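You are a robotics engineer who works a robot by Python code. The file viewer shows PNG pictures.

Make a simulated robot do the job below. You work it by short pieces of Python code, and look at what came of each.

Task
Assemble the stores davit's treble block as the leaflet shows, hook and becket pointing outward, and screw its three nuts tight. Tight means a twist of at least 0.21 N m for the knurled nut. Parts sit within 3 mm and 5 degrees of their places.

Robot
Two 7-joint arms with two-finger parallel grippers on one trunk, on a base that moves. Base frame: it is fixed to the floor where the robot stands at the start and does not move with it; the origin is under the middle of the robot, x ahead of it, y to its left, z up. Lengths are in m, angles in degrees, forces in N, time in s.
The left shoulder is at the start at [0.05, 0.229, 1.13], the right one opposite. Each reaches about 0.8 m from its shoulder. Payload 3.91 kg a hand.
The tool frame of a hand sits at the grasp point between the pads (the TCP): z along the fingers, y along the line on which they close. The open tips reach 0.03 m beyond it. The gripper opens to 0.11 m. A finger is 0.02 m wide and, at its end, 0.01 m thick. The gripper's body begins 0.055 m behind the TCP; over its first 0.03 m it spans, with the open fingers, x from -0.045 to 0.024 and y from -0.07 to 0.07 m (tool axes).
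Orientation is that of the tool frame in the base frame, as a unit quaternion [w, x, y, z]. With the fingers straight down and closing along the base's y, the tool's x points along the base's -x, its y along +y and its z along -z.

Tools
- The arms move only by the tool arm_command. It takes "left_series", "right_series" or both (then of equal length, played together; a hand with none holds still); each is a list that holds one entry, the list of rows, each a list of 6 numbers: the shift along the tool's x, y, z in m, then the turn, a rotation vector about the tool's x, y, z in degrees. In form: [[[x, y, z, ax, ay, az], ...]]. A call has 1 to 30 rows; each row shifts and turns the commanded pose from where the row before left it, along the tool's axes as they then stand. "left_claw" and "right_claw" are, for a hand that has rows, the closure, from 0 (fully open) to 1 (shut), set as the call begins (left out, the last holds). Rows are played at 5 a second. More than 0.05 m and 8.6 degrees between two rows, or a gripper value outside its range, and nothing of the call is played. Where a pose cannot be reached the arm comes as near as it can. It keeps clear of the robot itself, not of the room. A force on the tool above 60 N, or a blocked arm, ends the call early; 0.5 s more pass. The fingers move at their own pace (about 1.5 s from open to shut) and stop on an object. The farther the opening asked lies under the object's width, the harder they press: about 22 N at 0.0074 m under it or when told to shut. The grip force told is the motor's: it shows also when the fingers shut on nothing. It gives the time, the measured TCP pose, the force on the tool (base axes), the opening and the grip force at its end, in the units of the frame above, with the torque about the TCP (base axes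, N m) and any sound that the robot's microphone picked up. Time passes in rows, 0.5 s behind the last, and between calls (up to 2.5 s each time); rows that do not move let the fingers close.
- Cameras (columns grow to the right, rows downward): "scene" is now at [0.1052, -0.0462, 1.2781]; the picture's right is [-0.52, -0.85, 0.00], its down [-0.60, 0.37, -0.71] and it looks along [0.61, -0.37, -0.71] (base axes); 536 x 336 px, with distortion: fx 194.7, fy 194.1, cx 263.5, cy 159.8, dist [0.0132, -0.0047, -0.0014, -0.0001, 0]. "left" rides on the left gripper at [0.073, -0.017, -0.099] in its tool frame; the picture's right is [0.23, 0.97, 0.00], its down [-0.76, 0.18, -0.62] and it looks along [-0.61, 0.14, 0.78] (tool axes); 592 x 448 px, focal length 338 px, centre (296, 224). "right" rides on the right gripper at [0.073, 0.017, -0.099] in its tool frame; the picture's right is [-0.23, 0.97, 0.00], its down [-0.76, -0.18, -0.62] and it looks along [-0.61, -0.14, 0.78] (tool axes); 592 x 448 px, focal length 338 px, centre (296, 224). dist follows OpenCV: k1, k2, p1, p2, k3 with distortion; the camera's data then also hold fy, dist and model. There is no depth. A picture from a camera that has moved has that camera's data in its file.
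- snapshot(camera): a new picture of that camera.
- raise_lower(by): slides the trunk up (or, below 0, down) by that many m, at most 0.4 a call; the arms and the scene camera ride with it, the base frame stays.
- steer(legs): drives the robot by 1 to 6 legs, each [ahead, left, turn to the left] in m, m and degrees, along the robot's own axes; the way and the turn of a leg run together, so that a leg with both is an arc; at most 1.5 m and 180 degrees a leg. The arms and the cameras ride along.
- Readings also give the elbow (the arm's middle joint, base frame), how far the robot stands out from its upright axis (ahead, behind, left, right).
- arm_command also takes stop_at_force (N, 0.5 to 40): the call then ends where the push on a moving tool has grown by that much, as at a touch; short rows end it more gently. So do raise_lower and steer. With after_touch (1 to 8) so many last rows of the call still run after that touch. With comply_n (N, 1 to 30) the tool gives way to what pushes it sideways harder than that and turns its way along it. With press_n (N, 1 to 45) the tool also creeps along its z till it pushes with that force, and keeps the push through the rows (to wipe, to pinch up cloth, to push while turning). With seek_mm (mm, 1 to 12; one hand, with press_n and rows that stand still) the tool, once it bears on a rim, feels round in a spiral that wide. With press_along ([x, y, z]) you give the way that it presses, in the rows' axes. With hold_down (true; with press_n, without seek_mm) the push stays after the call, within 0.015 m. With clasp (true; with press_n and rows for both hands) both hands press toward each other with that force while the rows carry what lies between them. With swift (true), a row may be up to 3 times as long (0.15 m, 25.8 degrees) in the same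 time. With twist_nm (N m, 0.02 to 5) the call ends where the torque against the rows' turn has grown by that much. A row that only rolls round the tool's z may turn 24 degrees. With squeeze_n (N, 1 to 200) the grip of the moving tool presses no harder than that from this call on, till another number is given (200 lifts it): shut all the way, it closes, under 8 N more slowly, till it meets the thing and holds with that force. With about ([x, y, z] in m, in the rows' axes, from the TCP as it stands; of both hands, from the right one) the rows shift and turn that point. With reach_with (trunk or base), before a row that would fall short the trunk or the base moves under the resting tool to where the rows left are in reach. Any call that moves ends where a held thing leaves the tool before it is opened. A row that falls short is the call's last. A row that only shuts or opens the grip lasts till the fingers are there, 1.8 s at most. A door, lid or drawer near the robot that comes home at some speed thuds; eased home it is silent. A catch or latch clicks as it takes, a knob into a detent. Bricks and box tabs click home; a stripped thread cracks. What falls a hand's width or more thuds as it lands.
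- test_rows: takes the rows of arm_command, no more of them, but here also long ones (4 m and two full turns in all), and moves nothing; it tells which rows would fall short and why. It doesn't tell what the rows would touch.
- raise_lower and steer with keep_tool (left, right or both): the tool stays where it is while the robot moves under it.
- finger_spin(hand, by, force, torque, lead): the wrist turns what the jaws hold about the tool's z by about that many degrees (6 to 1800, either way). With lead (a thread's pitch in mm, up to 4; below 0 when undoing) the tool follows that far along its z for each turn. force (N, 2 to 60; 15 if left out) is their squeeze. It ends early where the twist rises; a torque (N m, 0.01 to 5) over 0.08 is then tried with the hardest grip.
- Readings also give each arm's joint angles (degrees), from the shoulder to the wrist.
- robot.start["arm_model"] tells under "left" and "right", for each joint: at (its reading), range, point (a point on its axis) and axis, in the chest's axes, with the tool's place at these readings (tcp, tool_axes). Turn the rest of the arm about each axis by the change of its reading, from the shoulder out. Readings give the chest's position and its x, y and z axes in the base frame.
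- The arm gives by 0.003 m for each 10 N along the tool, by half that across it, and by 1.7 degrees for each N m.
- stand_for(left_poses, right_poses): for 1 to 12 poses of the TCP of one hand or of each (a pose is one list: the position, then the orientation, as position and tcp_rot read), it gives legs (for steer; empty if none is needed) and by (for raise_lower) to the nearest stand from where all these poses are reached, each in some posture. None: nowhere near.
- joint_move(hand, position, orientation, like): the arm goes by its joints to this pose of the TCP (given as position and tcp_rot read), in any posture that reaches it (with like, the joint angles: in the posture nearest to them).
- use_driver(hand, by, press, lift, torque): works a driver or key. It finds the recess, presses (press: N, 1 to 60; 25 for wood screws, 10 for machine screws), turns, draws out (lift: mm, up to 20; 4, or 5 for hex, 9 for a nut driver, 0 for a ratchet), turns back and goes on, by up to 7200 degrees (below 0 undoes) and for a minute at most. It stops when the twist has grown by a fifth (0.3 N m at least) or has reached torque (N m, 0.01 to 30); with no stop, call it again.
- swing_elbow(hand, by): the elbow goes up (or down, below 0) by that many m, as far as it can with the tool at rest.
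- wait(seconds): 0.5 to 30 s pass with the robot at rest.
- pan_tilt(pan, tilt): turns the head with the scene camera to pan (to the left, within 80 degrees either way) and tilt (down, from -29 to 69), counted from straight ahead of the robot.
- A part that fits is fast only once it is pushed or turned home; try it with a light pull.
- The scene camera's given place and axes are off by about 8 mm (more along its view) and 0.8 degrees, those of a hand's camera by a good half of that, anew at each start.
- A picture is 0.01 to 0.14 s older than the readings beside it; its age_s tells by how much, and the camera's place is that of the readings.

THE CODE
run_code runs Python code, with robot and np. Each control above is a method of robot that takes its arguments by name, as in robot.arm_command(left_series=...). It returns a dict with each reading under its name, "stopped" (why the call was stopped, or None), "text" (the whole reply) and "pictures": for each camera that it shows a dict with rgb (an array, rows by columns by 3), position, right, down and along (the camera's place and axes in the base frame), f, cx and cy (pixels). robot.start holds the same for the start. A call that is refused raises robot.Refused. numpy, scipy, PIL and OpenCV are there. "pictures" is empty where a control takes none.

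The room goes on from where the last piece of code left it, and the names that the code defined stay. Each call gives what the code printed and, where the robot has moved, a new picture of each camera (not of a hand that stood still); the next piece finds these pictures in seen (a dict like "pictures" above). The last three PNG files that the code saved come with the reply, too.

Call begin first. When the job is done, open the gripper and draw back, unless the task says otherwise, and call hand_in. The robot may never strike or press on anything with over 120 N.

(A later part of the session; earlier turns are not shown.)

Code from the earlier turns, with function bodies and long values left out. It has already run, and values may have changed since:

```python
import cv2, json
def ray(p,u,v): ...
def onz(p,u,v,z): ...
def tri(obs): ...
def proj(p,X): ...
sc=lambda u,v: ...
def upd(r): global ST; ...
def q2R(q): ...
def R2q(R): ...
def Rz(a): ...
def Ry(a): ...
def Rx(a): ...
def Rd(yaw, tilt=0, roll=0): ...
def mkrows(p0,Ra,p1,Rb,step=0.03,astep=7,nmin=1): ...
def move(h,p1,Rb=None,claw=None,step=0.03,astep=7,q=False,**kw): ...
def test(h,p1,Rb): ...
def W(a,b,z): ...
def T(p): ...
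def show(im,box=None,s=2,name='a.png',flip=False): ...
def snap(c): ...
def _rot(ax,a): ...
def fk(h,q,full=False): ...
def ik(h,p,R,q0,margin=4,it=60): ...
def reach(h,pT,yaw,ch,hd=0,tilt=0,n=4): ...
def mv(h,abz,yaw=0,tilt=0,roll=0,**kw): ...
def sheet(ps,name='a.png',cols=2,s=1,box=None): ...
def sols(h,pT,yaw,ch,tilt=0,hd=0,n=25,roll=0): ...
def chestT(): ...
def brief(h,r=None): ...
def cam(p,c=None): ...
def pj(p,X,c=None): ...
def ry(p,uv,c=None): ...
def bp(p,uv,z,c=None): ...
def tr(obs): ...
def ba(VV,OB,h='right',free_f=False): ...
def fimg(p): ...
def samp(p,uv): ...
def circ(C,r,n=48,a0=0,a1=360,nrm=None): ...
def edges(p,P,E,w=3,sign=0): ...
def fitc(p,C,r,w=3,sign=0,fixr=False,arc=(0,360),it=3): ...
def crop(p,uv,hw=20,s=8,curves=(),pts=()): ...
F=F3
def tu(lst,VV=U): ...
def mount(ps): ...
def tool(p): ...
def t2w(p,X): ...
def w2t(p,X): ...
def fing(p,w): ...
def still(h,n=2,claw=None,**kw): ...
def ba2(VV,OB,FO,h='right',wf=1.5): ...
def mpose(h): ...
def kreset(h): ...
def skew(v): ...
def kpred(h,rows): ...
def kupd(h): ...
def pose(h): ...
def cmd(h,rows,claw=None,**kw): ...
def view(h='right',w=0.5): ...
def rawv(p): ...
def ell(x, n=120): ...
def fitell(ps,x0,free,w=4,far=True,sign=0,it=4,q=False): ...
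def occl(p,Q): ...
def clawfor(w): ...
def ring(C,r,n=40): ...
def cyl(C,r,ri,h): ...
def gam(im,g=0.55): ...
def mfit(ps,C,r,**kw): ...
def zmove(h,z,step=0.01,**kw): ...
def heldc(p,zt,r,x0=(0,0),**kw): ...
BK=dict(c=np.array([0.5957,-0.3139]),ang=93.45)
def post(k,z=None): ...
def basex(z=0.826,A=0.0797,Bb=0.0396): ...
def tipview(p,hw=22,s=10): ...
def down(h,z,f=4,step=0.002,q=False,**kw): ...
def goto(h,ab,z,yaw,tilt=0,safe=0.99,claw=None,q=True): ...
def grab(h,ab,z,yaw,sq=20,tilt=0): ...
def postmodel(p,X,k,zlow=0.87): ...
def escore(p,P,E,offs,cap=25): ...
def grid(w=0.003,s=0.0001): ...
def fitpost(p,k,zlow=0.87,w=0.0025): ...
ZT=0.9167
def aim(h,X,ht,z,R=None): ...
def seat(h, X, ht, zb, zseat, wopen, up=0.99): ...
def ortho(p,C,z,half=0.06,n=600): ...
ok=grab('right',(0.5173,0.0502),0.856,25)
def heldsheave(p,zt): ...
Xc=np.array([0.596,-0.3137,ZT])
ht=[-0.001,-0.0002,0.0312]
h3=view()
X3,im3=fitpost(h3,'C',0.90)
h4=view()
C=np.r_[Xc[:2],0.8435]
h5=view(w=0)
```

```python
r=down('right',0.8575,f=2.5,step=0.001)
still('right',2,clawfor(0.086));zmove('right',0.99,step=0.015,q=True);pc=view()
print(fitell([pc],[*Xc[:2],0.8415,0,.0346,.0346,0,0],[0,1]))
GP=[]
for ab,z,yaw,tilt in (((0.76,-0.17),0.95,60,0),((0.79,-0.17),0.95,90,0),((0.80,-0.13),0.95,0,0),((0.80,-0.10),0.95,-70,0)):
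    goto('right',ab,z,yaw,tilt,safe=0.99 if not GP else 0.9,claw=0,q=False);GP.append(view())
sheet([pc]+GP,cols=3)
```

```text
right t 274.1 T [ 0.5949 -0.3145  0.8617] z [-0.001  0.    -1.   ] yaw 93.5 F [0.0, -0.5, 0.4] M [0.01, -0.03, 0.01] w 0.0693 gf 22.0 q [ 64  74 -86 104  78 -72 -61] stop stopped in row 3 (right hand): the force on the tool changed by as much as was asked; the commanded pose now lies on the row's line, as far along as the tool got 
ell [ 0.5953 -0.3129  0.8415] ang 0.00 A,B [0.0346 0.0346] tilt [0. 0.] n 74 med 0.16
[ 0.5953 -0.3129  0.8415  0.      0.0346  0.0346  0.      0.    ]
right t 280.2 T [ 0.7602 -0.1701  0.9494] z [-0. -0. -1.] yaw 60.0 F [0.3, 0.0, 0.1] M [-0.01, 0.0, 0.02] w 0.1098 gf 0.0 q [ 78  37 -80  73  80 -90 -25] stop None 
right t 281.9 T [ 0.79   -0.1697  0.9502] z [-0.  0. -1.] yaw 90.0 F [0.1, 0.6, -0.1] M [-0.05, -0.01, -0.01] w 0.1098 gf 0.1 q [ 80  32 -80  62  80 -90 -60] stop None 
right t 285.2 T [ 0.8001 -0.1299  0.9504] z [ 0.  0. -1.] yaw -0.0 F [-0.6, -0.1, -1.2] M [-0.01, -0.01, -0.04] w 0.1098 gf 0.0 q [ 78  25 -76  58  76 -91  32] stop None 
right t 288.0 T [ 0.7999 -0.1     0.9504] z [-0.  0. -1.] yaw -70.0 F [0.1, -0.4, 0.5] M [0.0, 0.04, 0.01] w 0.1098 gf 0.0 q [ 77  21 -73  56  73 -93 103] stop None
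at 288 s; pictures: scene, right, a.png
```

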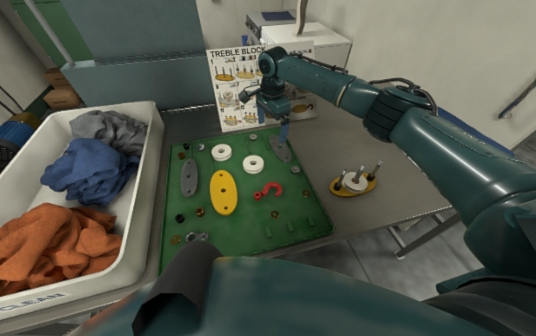

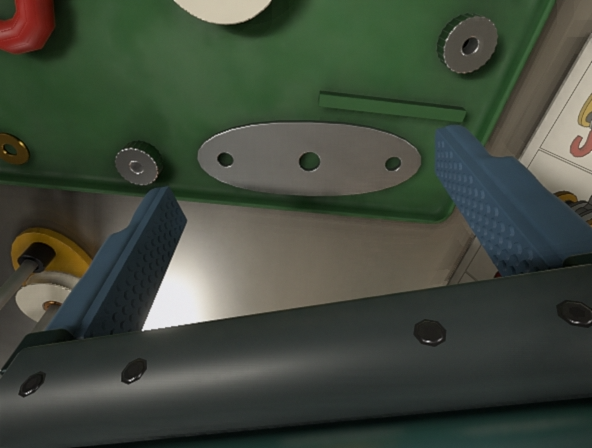

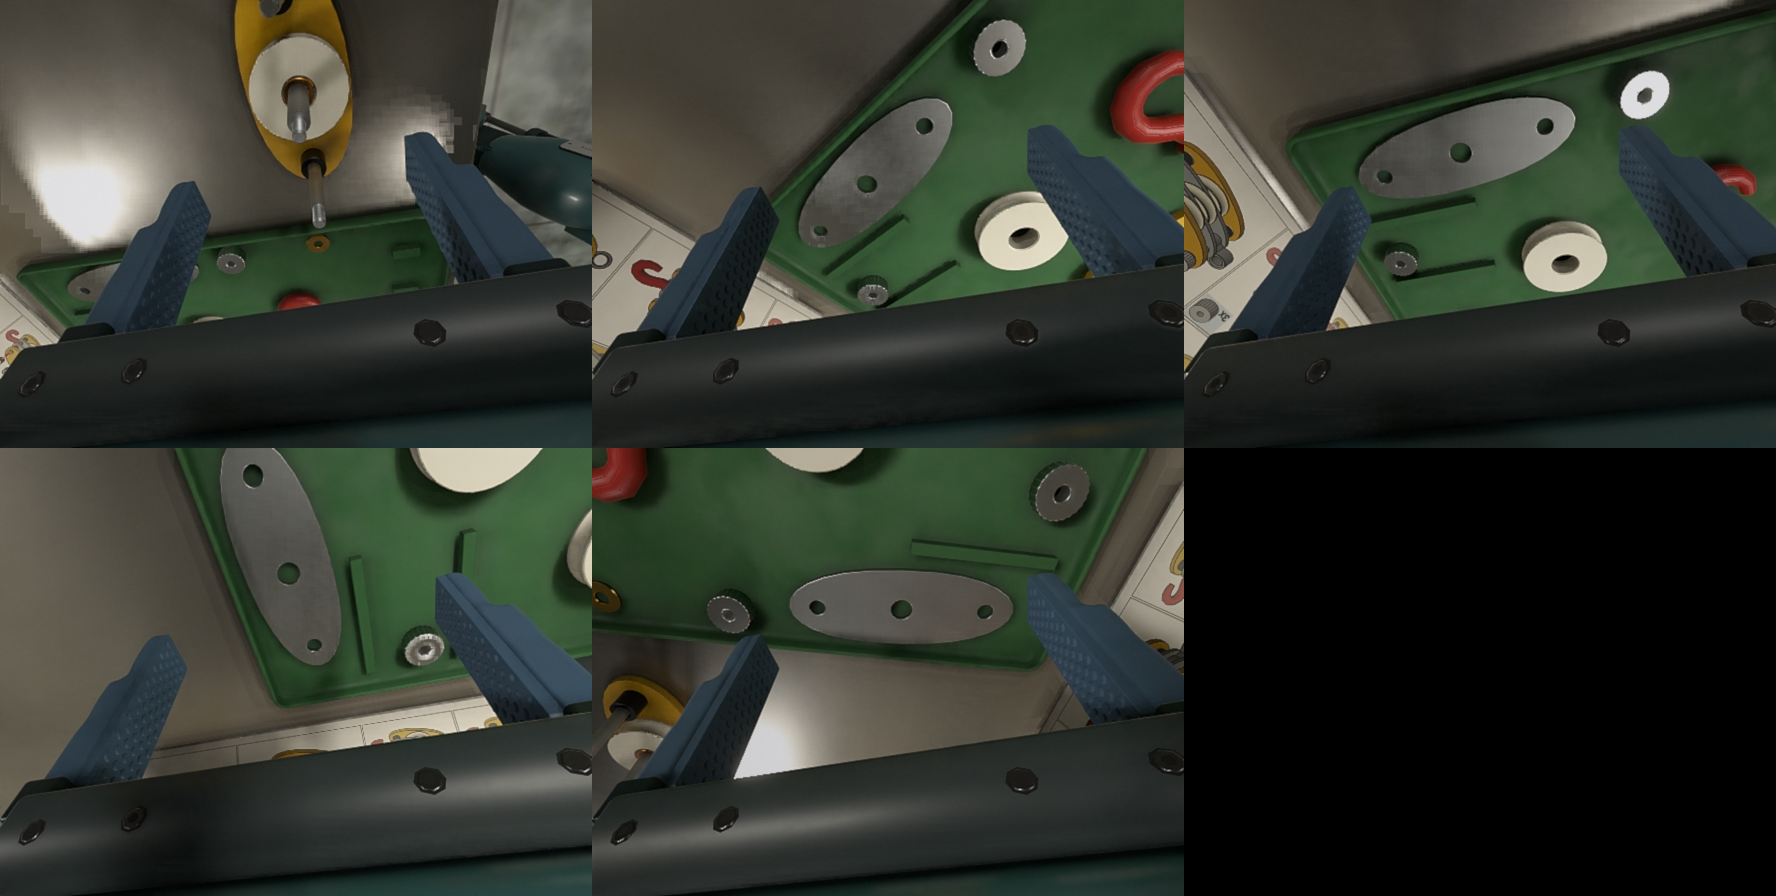

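```python
for k,l in dict(g1N=[(0,924,126),(1,1545,126),(2,253,475),(3,817,607)],g1C=[(0,866,184),(1,1460,152),(2,289,573),(3,901,609)],g1F=[(0,820,231),(1,1384,177),(2,314,645),(3,985,612)]).items():
    X,e=tu(l,GP);F[k],e,rr=mfit(GP,X,.0068 if k=='g1C' else .0056,w=2);print(k,X,F[k],e,rr)
d=F['g1F']-F['g1N'];print(np.linalg.norm(d))
xg1=fitell(GP,[*F['g1C'],np.arctan2(d[1],d[0]),0.079,0.03,0,0],range(8),w=6)
sheet([ortho(p,F['g1C'],F['g1C'][2],0.1,700) for p in GP])
```

```text
g1N [ 0.7532 -0.1454  0.8263] [ 0.7532 -0.1455  0.8265] [0.7 0.6 0.3 0.4] 0.005379483734686287
g1C [ 0.8129 -0.1396  0.8258] [ 0.8126 -0.1397  0.8264] [0.6 0.4 0.2 0.5] 0.0074334368388753215
g1F [ 0.872  -0.134   0.8271] [ 0.872  -0.1341  0.8264] [0.7 0.2 0.3 0.6] 0.005498364129964426
0.11934467763162317
ell [ 0.8124 -0.1402  0.826 ] ang 5.68 A,B [0.0798 0.0296] tilt [ 2.0735 -0.1814] n 288 med 0.36
at 288 s; pictures: a.png
```

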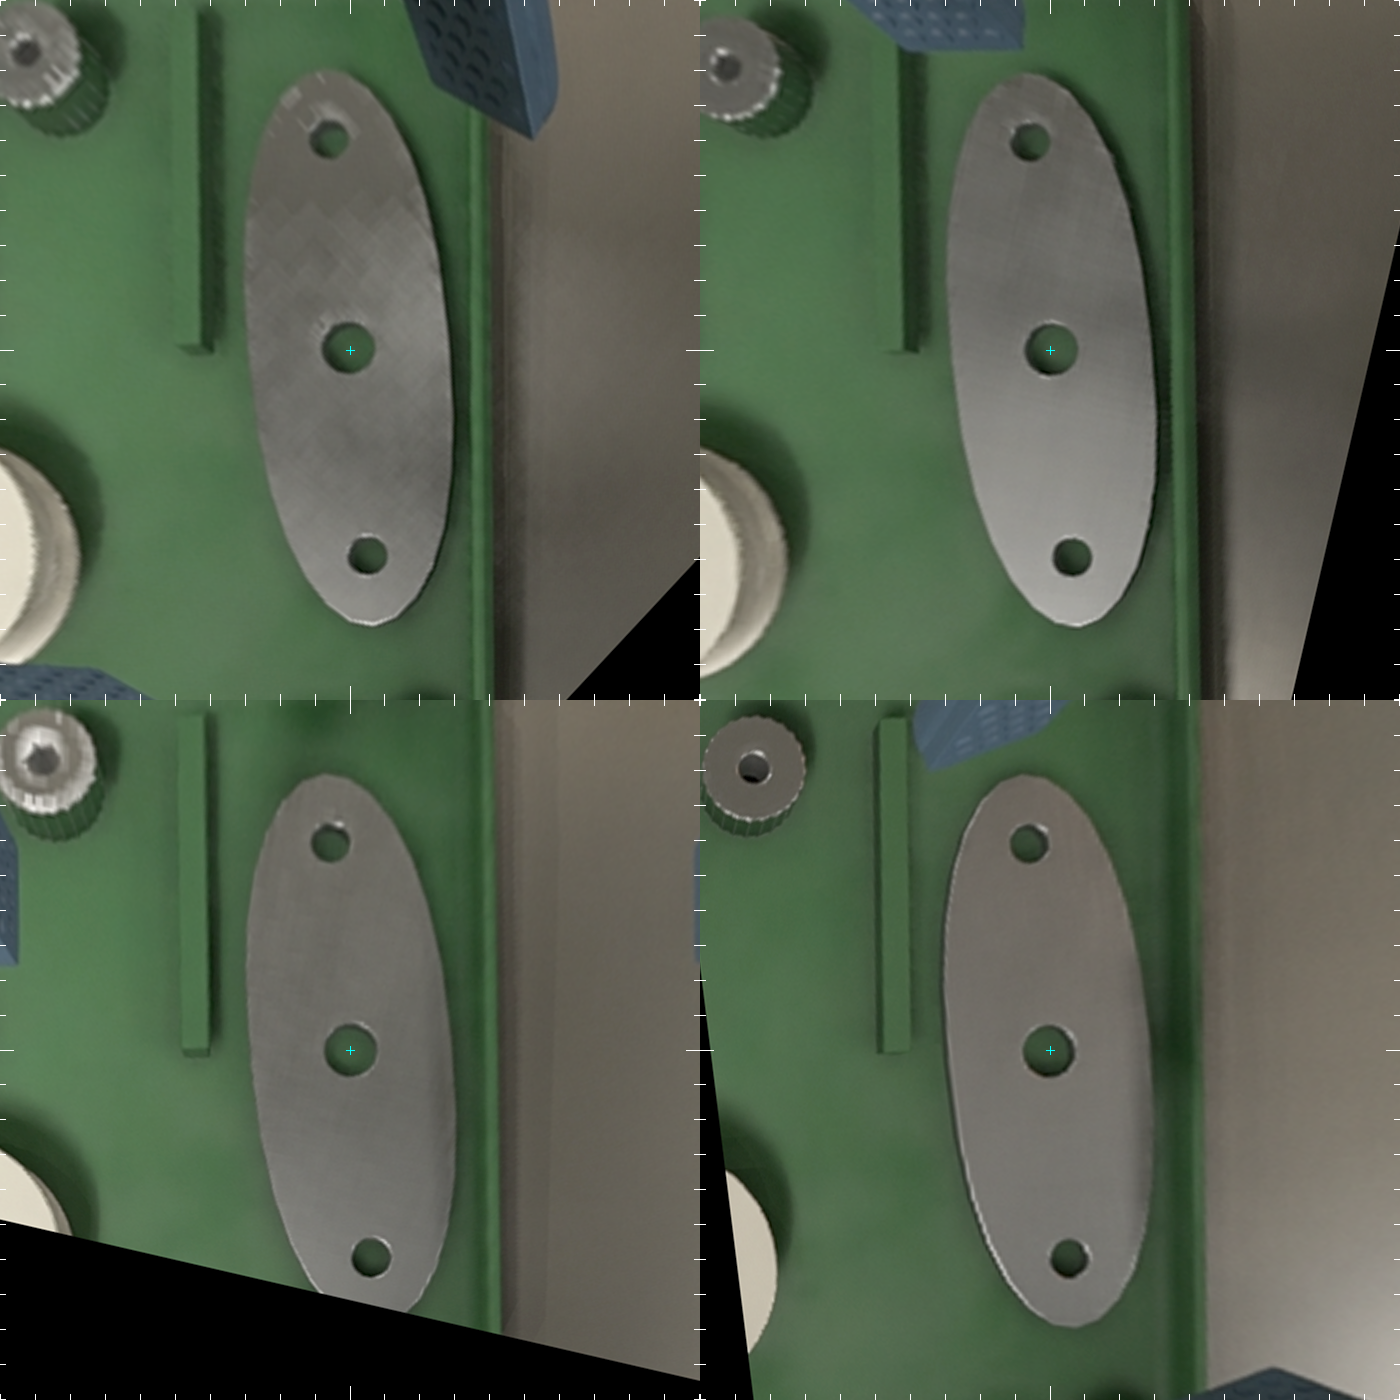

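```python
c=F['g1C'].copy()
mv('right',(c[0]-0.01,c[1],0.93),10,q=True,claw=clawfor(0.04));mv('right',(c[0],c[1],0.90),95.6,q=True);mv('right',(c[0],c[1],0.866),95.6,step=0.01)
r=down('right',0.852,f=3,step=0.001);pa=view(w=0)
cmd('right',[[0,0,0.001,0,0,0]]*3+[[0]*6]*2);brief('right')
```

```text
right t 295.2 T [ 0.8127 -0.1397  0.8659] z [-0.  0. -1.] yaw 95.6 F [0.1, 0.0, -0.1] M [-0.02, 0.0, -0.02] w 0.0399 gf 0.1 q [ 73  20 -81  44  77 -80 -72] stop None 
right t 297.9 T [ 0.8127 -0.1397  0.86  ] z [-0.  0. -1.] yaw 95.6 F [-0.7, -0.3, -0.5] M [0.03, -0.01, 0.01] w 0.0399 gf 0.0 q [ 72  19 -81  43  77 -80 -72] stop stopped in row 11 (right hand): the force on the tool changed by as much as was asked; the commanded pose now lies on the row's line, as far along as the tool got 
right t 298.9 T [ 0.8127 -0.1397  0.857 ] z [-0.  0. -1.] yaw 95.6 F [-1.4, -0.2, 6.2] M [-0.06, 0.03, -0.04] w 0.0397 gf 0.1 q [ 72  19 -81  42  77 -80 -72] stop None
at 299 s; pictures: scene, right
```

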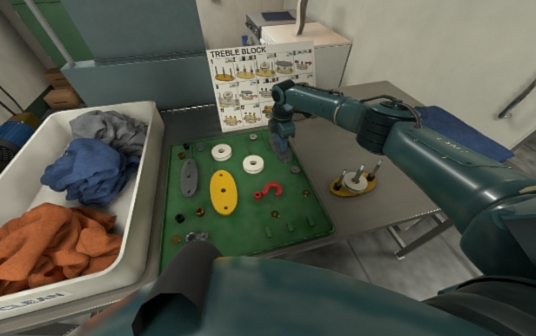

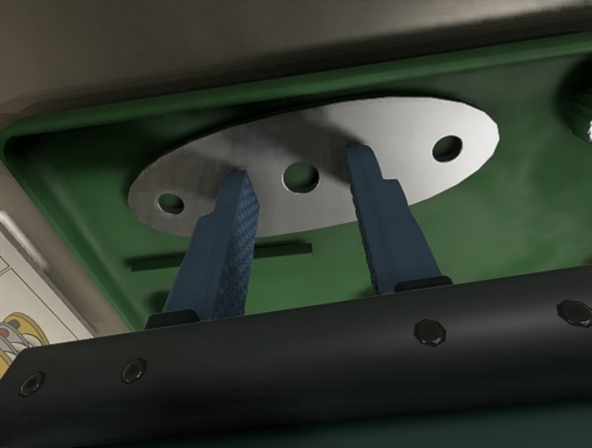

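```python
z=pose('right')[0][2]
mv('right',(c[0]-0.016,c[1]+0.005,z),88,step=0.003,astep=1.3)
pb=view(w=0)
mv('right',(c[0]-0.026,c[1]+0.012,z),80,step=0.003,astep=1.5)
pc=view(w=0)
zmove('right',0.91);pd=view()
sheet([ortho(p,F['g1C'],0.828,0.12,600) for p in (pa,pb,pc,pd)])
```

```text
right t 300.4 T [ 0.7966 -0.1347  0.857 ] z [-0.  0. -1.] yaw 88.0 F [2.4, -2.6, 6.2] M [0.0, 0.09, 0.03] w 0.0388 gf 0.0 q [ 71  23 -81  51  75 -80 -60] stop None 
right t 301.9 T [ 0.7866 -0.1277  0.857 ] z [-0.  0. -1.] yaw 80.0 F [1.3, -6.3, 6.6] M [-0.07, 0.12, 0.13] w 0.0388 gf 0.0 q [ 70  24 -80  56  74 -81 -49] stop None 
right t 303.5 T [ 0.7865 -0.1276  0.9092] z [ 0.  0. -1.] yaw 80.0 F [-0.2, -0.7, -0.1] M [-0.04, 0.02, -0.02] w 0.0399 gf 0.2 q [ 74  26 -78  61  76 -87 -46] stop None
at 304 s; pictures: scene, right, a.png
```

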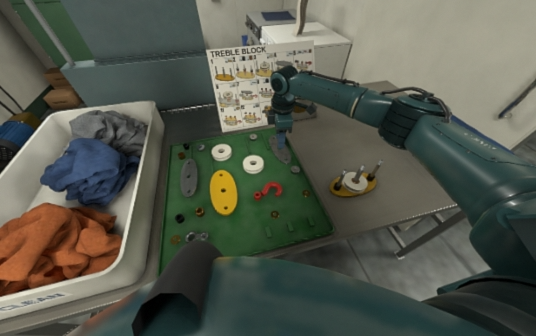

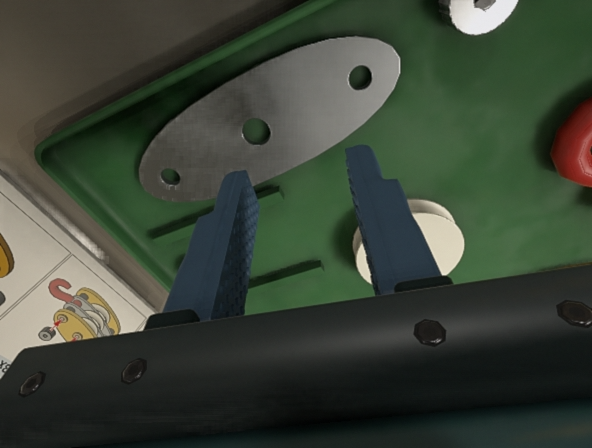

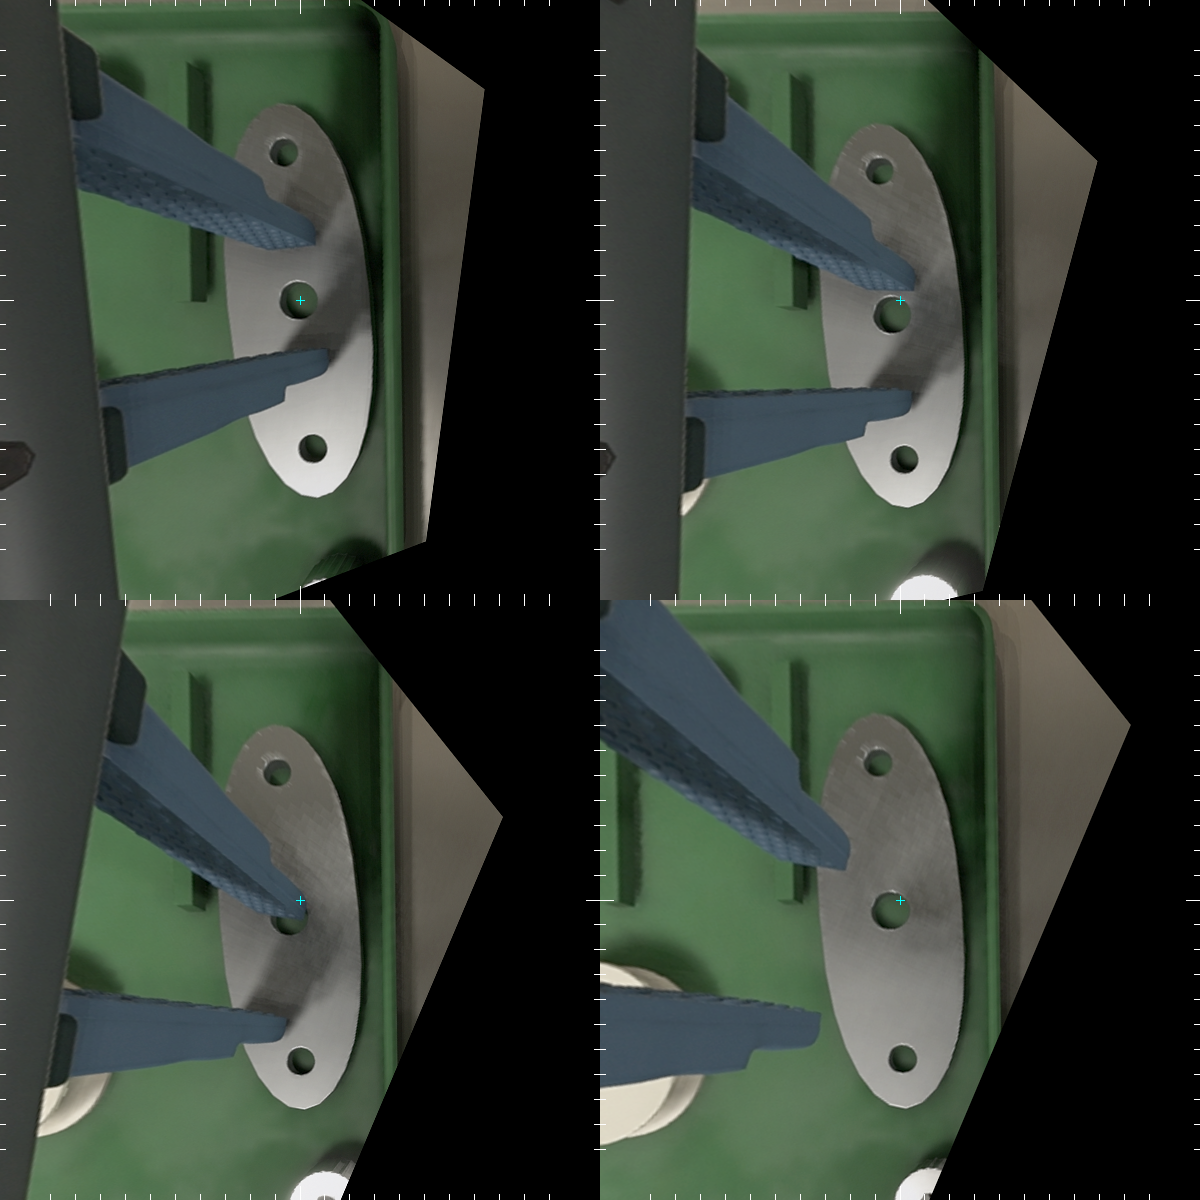

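```python
def fitplate(ps,x0,**kw): return fitell(ps,x0,kw.pop('free',[0,1,3]),**kw)
xg=fitplate([pd],[0.808,-0.136,0.8275,np.radians(5.5),0.0798,0.0296,0,0],w=6)
mv('right',(0.74,-0.145,0.92),0,claw=0,q=True);pe=view()
xg=fitplate([pd,pe],xg)
import matplotlib;matplotlib.use('Agg');import matplotlib.pyplot as plt
fig,ax=plt.subplots(2,1,figsize=(14,9))
bs=np.arange(-0.19,-0.08,0.0002)
for a_,axx in zip((0.775,0.83),ax):
  for nm,p in(('GP1',GP[1]),('GP2',GP[2]),('GP3',GP[3]),('pe',pe),('pd',pd)):
    X=np.stack([np.full_like(bs,a_),bs,np.full_like(bs,0.83)],-1)
    v=np.mean([samp(p,pj(p,X+[da,0,0]))[:,1] for da in np.linspace(-.004,.004,9)],0);axx.plot(bs,v,label=nm+str(np.round(cam(p)[0],3)))
  axx.set_xticks(np.arange(-0.19,-0.08,0.005));axx.grid();axx.legend()
plt.tight_layout();plt.savefig('b.png');plt.close()
sheet([ortho(p,[0.79,-0.15],0.83,0.06,600) for p in (GP[1],GP[3],pe,pd)])
```

```text
ell [ 0.8084 -0.1359  0.8275] ang 4.75 A,B [0.0798 0.0296] tilt [0. 0.] n 71 med 0.24
ell [ 0.8078 -0.1364  0.8275] ang 4.68 A,B [0.0798 0.0296] tilt [0. 0.] n 144 med 0.35
Traceback (most recent call last):
  File "code52", line 6, in <module>
    import matplotlib;matplotlib.use('Agg');import matplotlib.pyplot as plt
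    ^^^^^^^^^^^^^^^^^
ModuleNotFoundError: No module named 'matplotlib'
at 307 s; pictures: scene, right
```

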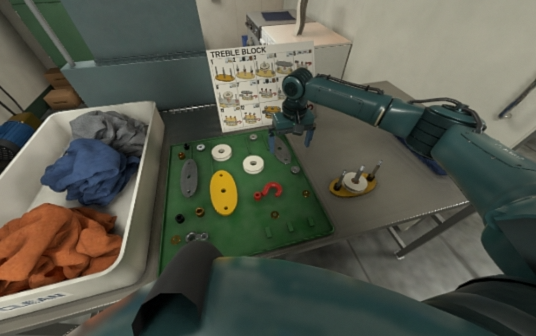

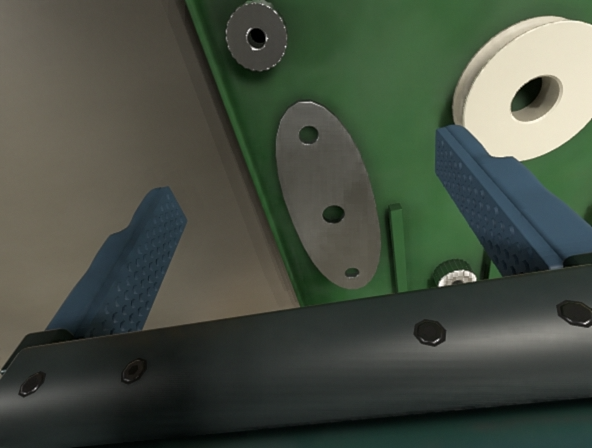

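```python
print([np.round(cam(p)[0],3) for p in (GP[1],GP[3],pe,pd)])
sheet([ortho(p,[0.78,-0.15],0.83,0.06,720) for p in (GP[1],GP[3],pe,pd)])
```

```text
[array([ 0.775, -0.24 ,  1.043]), array([ 0.79 , -0.028,  1.043]), array([ 0.669, -0.13 ,  1.013]), array([ 0.759, -0.195,  1.002])]
at 307 s; pictures: a.png
```

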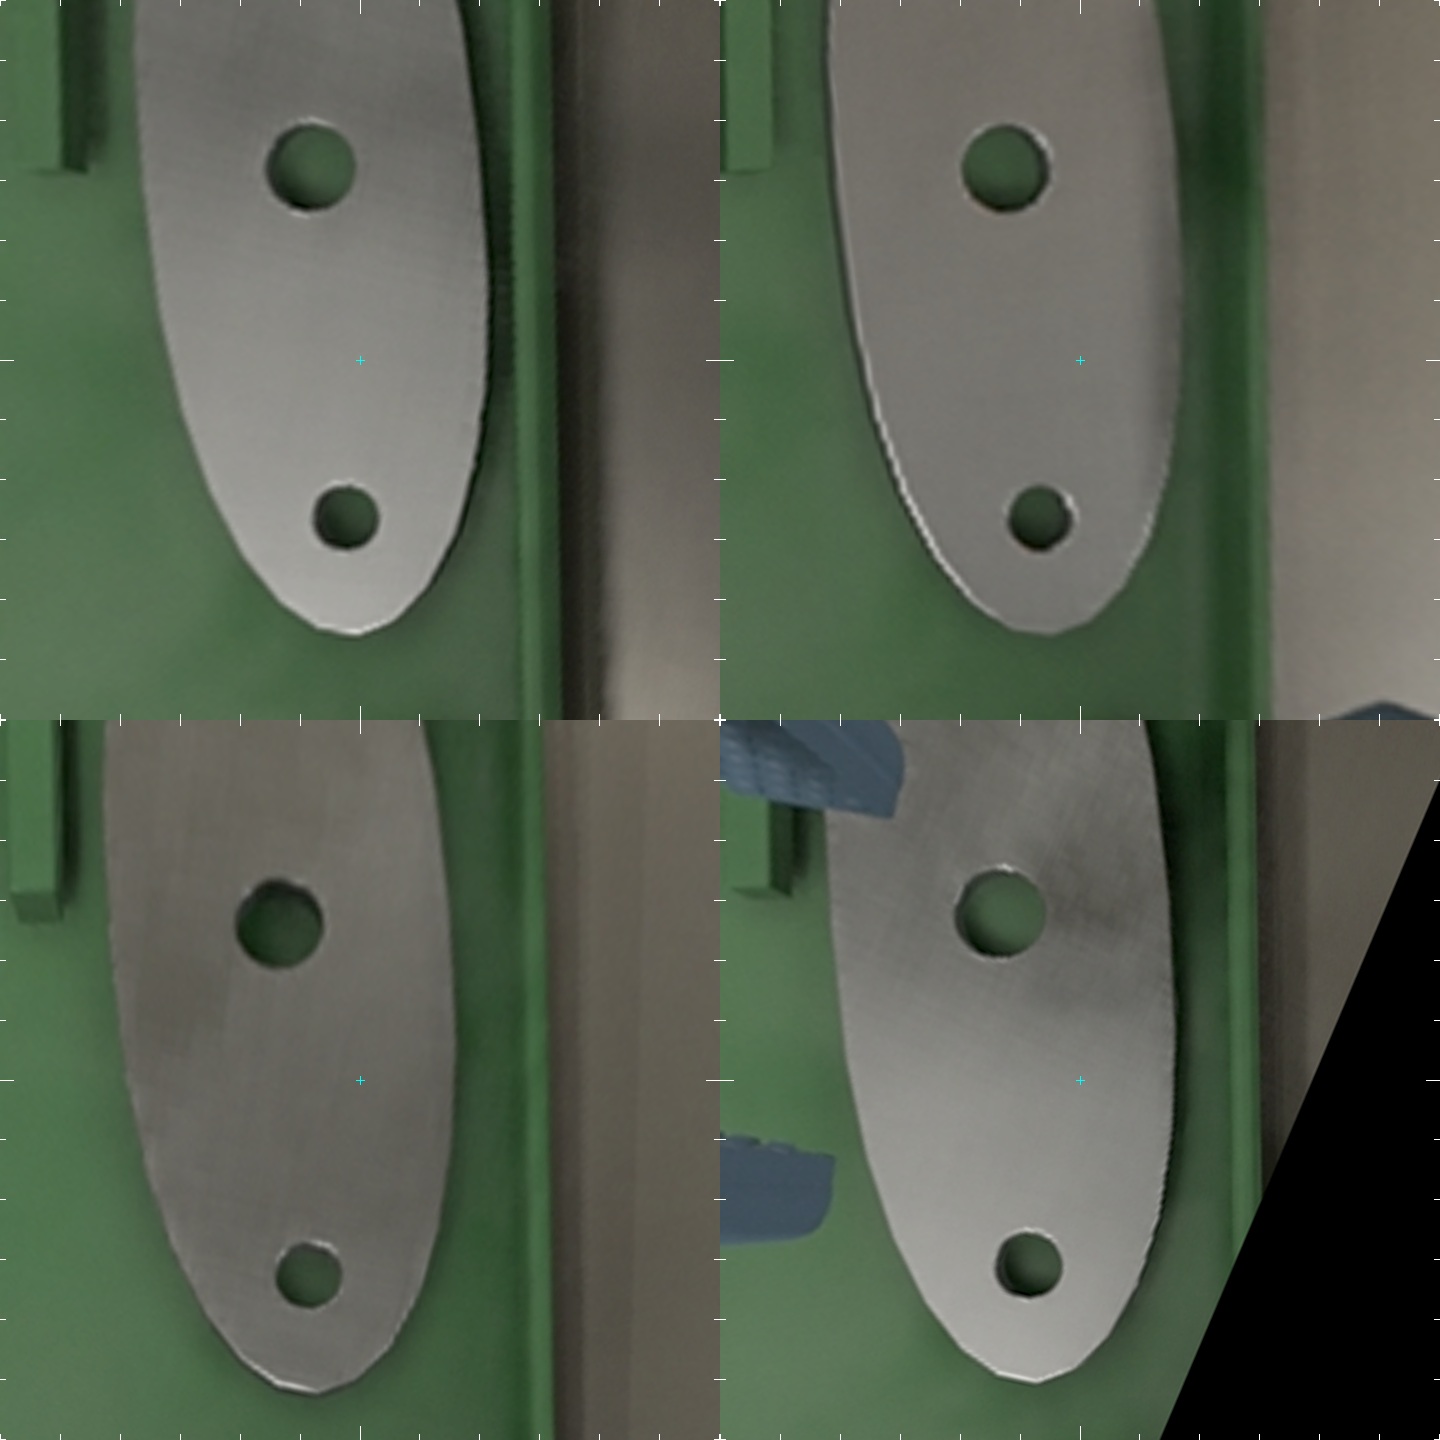

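```python
a_=np.radians(4.7);ax_=np.array([np.cos(a_),np.sin(a_)]);gc=np.array([0.8078,-0.1364])
g=gc-0.073*ax_;print(g)
mv('right',(g[0],-0.1405,0.875),2,claw=clawfor(0.046),step=0.015)
pa=view()
def fprint(p,w,z,dz=None):
    o,R=tool(p);L=[]
    for s in(-1,1):
        cs=[[-.01,s*w/2],[.01,s*w/2],[.01,s*(w/2+.01)],[-.01,s*(w/2+.01)],[-.01,s*w/2]]
        for i in range(4):L+=list(np.linspace(cs[i],cs[i+1],10))
    X=o+np.c_[np.array(L),np.full(len(L),.03)]@R.T;X[:,2]=z;return X
def orthoP(p,C,z,half,n,curves):
    im=ortho(p,C,z,half,n)
    for c in curves:
        for X in c: cv2.circle(im,(int(round((half-(X[1]-C[1]))/(2*half)*(n-1))),int(round((half-(X[0]-C[0]))/(2*half)*(n-1)))),1,(255,0,255),-1)
    return im
sheet([orthoP(p,g,0.828,0.05,700,[fprint(pa,0.046,0.828)]) for p in (pe,pa)])
```

```text
[ 0.735  -0.1424]
right t 308.4 T [ 0.7349 -0.1404  0.8749] z [-0.  0. -1.] yaw 2.0 F [-0.3, 0.1, -0.3] M [0.02, -0.01, 0.0] w 0.0465 gf 0.1 q [ 66  35 -74  77  70 -87  38] stop None
at 309 s; pictures: scene, right, a.png
```

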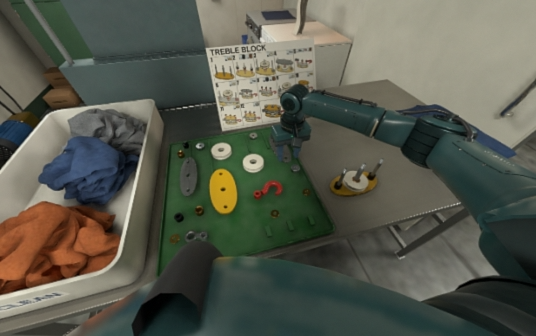

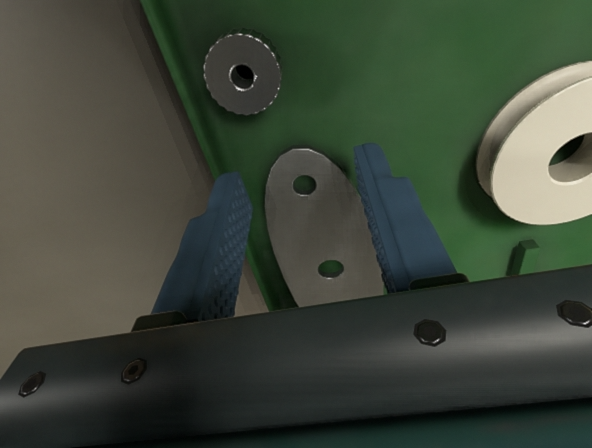

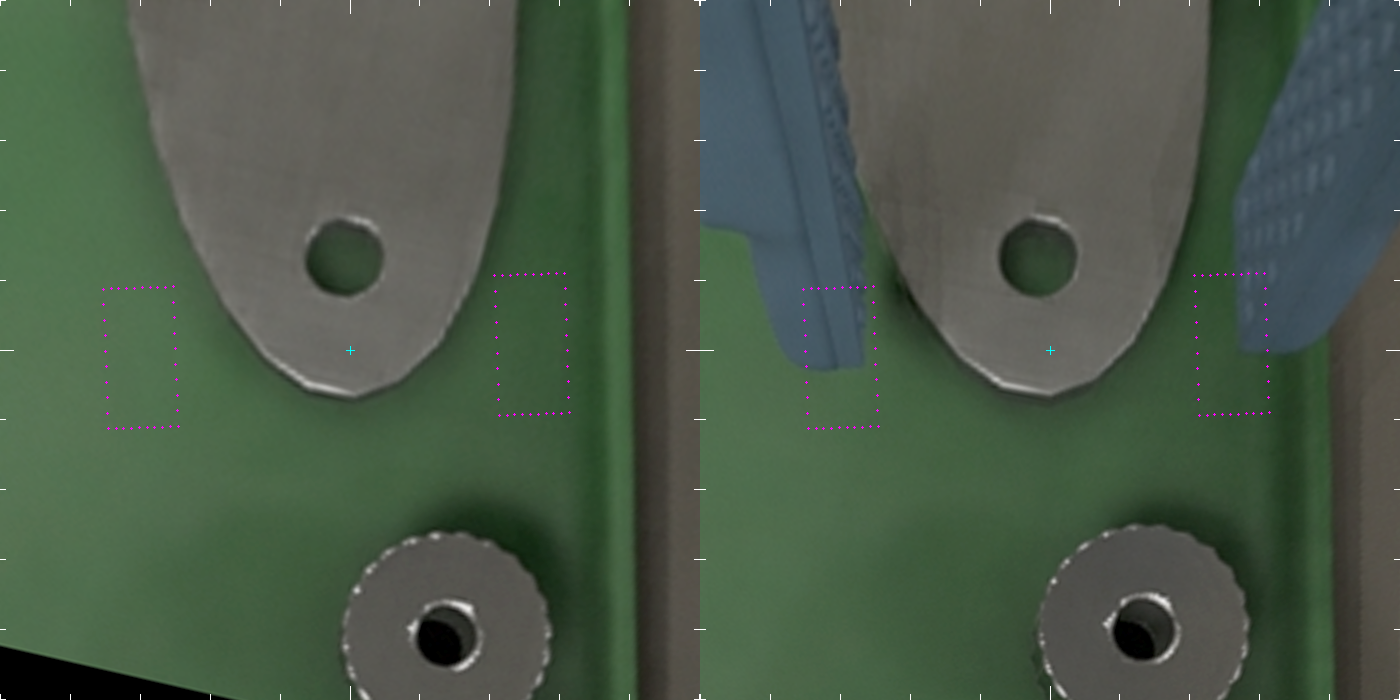

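```python
mv('right',(0.7385,-0.1413,0.866),2,q=True)
r=down('right',0.851,f=3,step=0.001)
zt=pose('right')[0][2];print('touch',zt)
if zt<0.8575:
    cmd('right',[[0,0,-0.0005,0,0,0]]);still('right',3,1.0,squeeze_n=15);brief('right')
    pa=view(w=0);z=pose('right')[0][2]
    mv('right',(0.7265,-0.1265,z),-6,step=0.003,astep=1.3)
    pb=view(w=0)
    still('right',2,clawfor(0.05));zmove('right',0.91,q=True);pc=view()
    sheet([ortho(p,[0.78,-0.135],0.828,0.1,550) for p in (pa,pb,pc)],cols=3)
```

```text
right t 313.2 T [ 0.7385 -0.1411  0.8531] z [-0.  0. -1.] yaw 2.0 F [-0.9, 0.3, 0.8] M [0.04, 0.03, -0.01] w 0.0465 gf 0.1 q [ 64  34 -74  74  69 -85  37] stop stopped in row 16 (right hand): the force on the tool changed by as much as was asked; the commanded pose now lies on the row's line, as far along as the tool got 
touch 0.8531
right t 315.4 T [ 0.7386 -0.1409  0.8538] z [ 0.  0. -1.] yaw 2.0 F [-1.4, 0.0, -0.4] M [0.03, 0.09, 0.0] w 0.0138 gf 3.1 q [ 64  33 -74  74  69 -85  37] stop None 
right t 316.1 T [ 0.7389 -0.1407  0.8551] z [-0.004 -0.001 -1.   ] yaw 1.8 F [-0.7, 0.8, -1.0] M [-0.01, 0.03, 0.0] w 0.0 gf 16.8 q [ 64  33 -74  74  69 -85  37] stop stopped in row 1 (right hand): the held thing left the tool; the commanded pose is now the measured one
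at 319 s; pictures: scene, right, a.png
```

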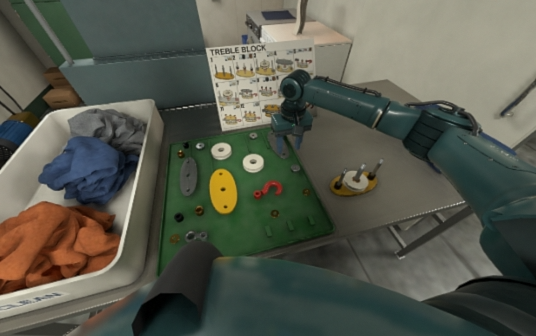

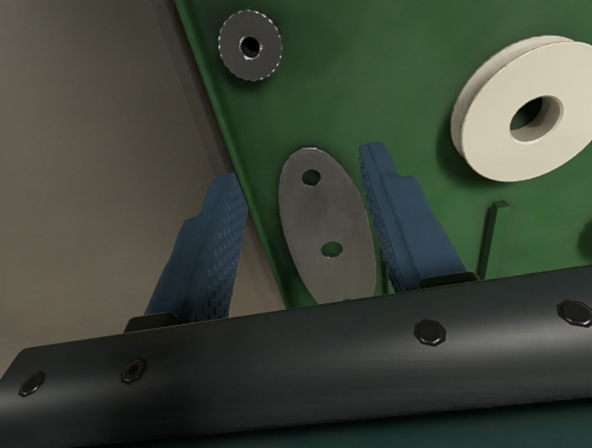

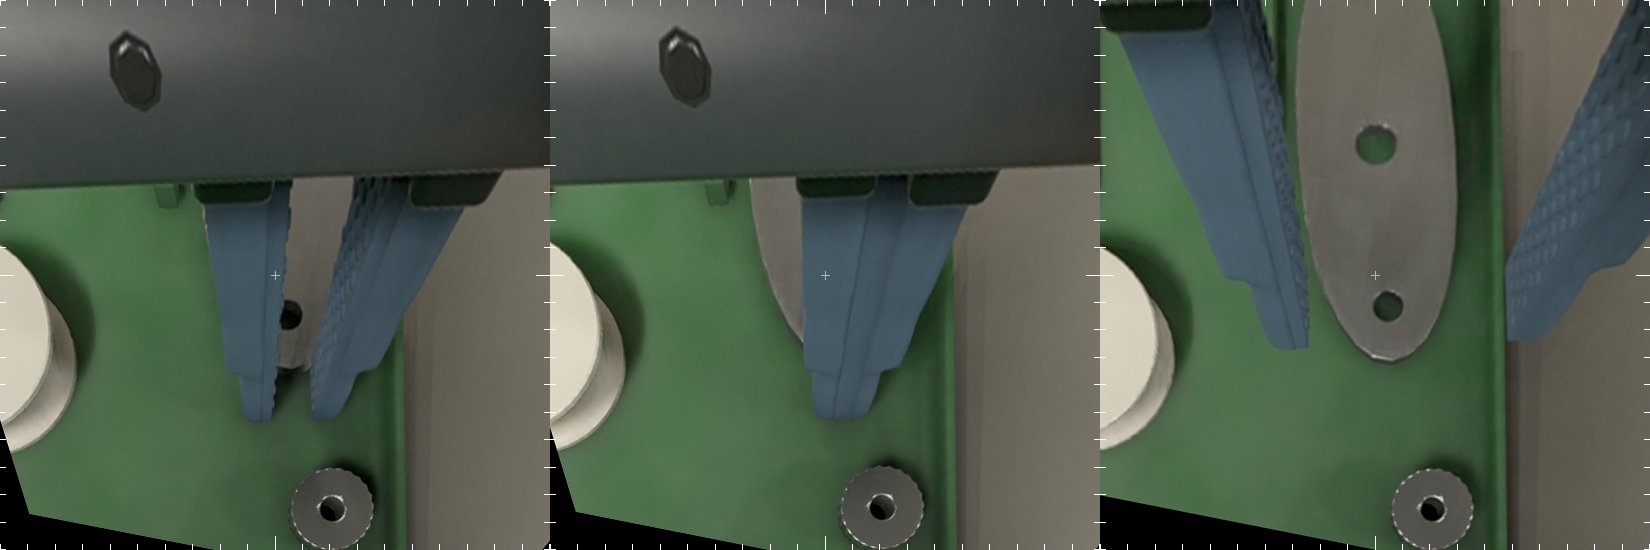

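```python
kreset('right')
mv('right',(0.765,-0.135,0.90),0,claw=clawfor(0.06),q=True);pa=view()
xg=fitplate([pc,pa],[0.828,-0.1355,0.827,np.radians(4.5),0.0798,0.0296,0,0],w=6)
mv('right',(0.768,-0.1345,0.875),0,q=True);pb=view()
xg=fitplate([pc,pa,pb],xg)
sheet([orthoP(p,[0.785,-0.135],0.827,0.06,700,[fprint(pb,0.06,0.827),ell(xg)[0]]) for p in (pc,pb)])
```

```text
ell [ 0.8263 -0.1353  0.827 ] ang 3.69 A,B [0.0798 0.0296] tilt [0. 0.] n 99 med 0.31
ell [ 0.8259 -0.1352  0.827 ] ang 3.69 A,B [0.0798 0.0296] tilt [0. 0.] n 134 med 0.31
at 322 s; pictures: scene, right, a.png
```

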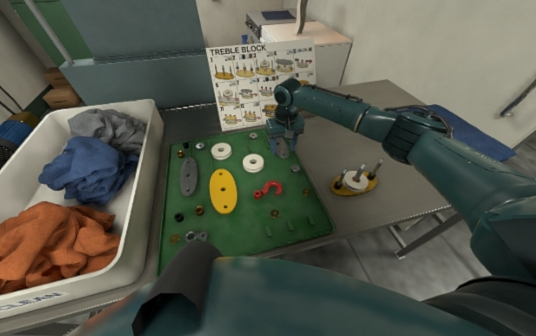

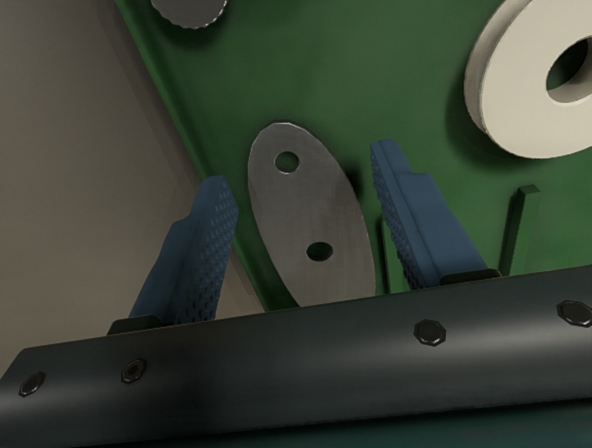

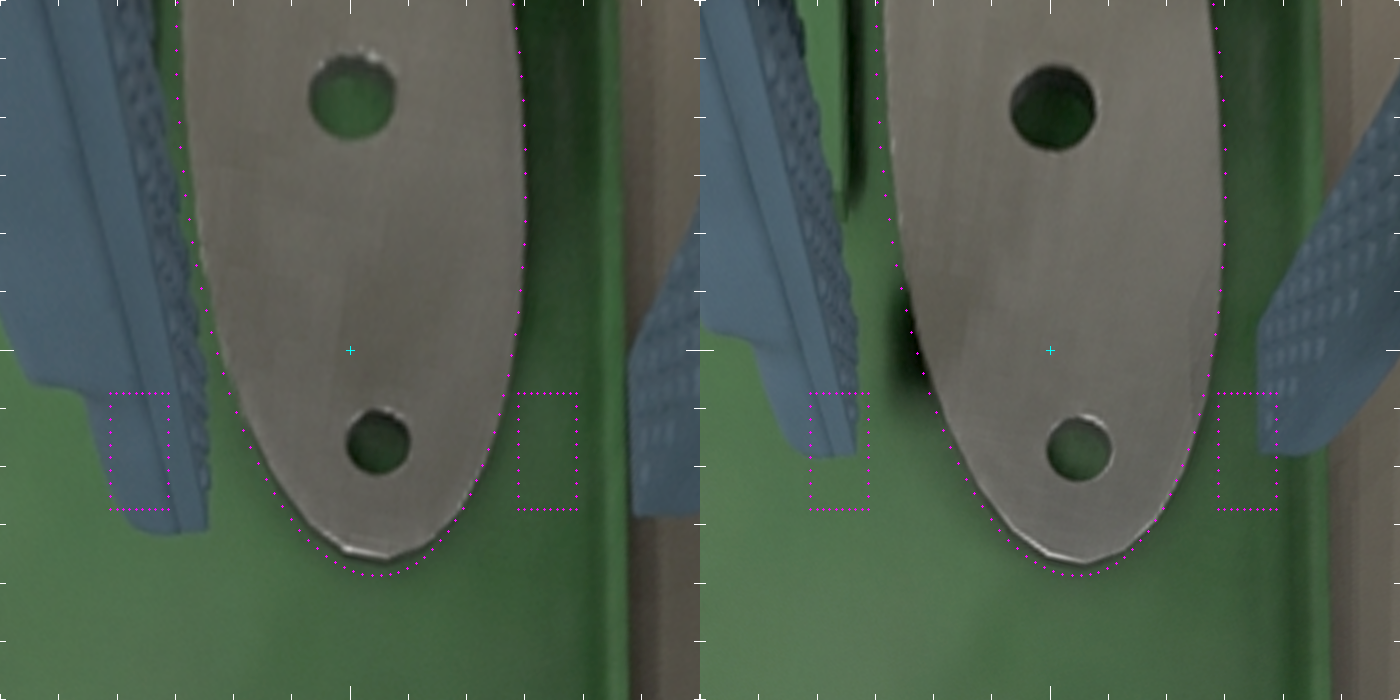

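```python
r=down('right',0.8545,f=3,step=0.002)
if not r['stopped']:
    r=mv('right',(0.768,-0.1345+0.012,0.8545),0,step=0.0015,stop_at_force=6)
    cmd('right',[[0,-0.002,0,0,0,0]])
    zmove('right',0.885,q=True);pa=view()
    def holes(p,pts,z,w=5):
        out=[]
        for X,r in pts:
            o=fitc(p,np.r_[X[:2],z],r,w);out.append(o[0] if o else None);print(o)
        return out
    sheet([ortho(pa,[0.80,-0.135],0.827,0.06,800)],cols=1)
```

```text
right t 324.4 T [ 0.7676 -0.1338  0.8549] z [-0.     0.001 -1.   ] yaw 0.0 F [1.2, -0.8, 0.0] M [0.01, -0.01, 0.0] w 0.0597 gf 0.0 q [ 66  28 -72  64  68 -85  34] stop None 
right t 326.3 T [ 0.7681 -0.1225  0.8547] z [ 0.  0. -1.] yaw -0.0 F [-0.3, 0.1, -0.8] M [0.03, -0.02, 0.03] w 0.0597 gf 0.4 q [ 66  26 -73  64  68 -86  35] stop None
at 328 s; pictures: scene, right, a.png
```

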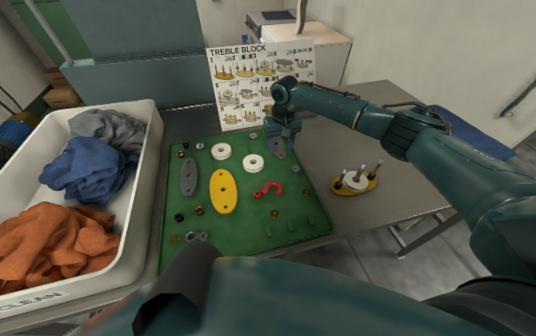

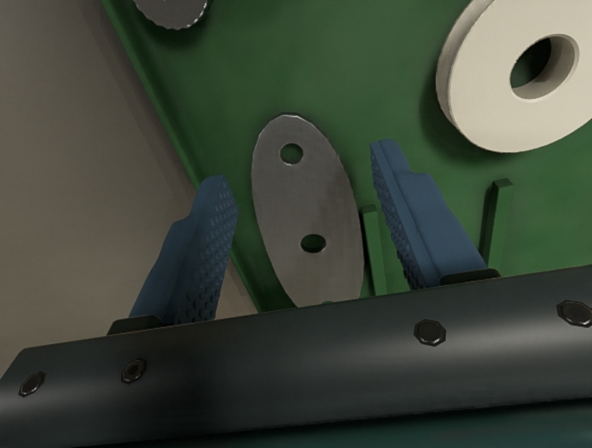

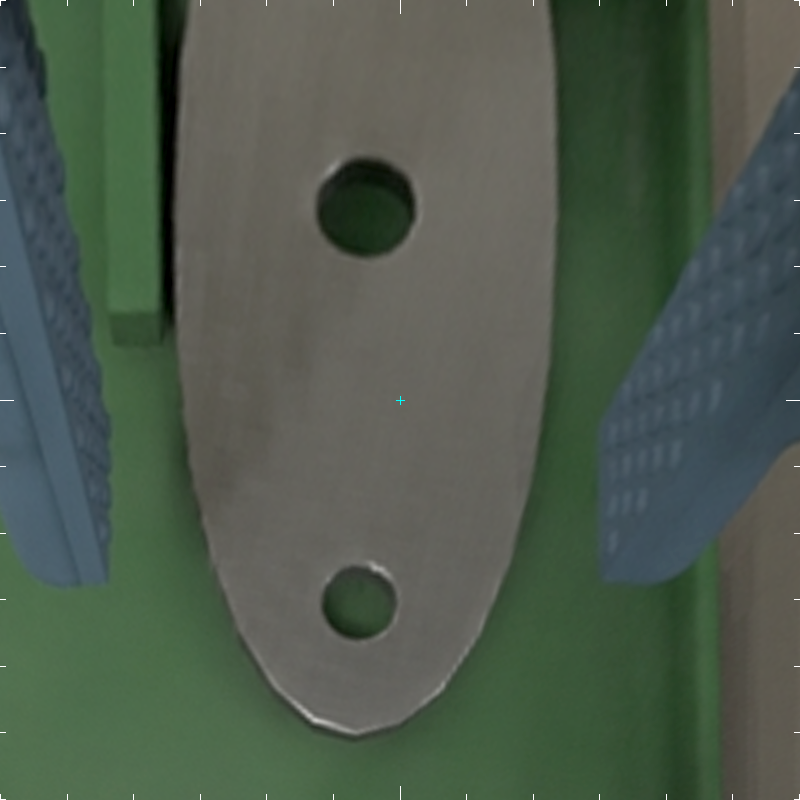

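```python
mv('right',(0.798,-0.1297,0.875),-1,claw=clawfor(0.066),q=True)
r=down('right',0.8542,f=3,step=0.002)
if not r['stopped']:
    still('right',3,1.0,squeeze_n=15);brief('right')
    pa=view(w=0)
    r=mv('right',(0.763,-0.128,0.8545),-3,step=0.003,stop_at_force=8)
    pb=view(w=0)
    still('right',2,clawfor(0.07));zmove('right',0.90,q=True);pc=view()
    sheet([ortho(p,[0.78,-0.135],0.827,0.1,550) for p in (pa,pb,pc)],cols=3)
```

```text
right t 331.8 T [ 0.7982 -0.1295  0.8542] z [-0.001  0.001 -1.   ] yaw -0.9 F [-0.2, -0.4, -0.8] M [0.02, -0.02, 0.05] w 0.0665 gf 0.1 q [ 68  21 -73  50  69 -84  28] stop None 
right t 333.2 T [ 0.7982 -0.1295  0.8542] z [-0.001  0.001 -1.   ] yaw -0.9 F [0.0, -0.2, -0.9] M [0.04, 0.02, -0.01] w 0.0565 gf 13.6 q [ 68  21 -73  50  69 -84  28] stop None 
right t 336.0 T [ 0.7631 -0.128   0.8545] z [ 0.002 -0.    -1.   ] yaw -3.0 F [1.8, -0.4, 0.2] M [0.01, -0.03, 0.02] w 0.0565 gf 12.8 q [ 65  28 -72  65  68 -85  38] stop None
at 339 s; pictures: scene, right, a.png
```

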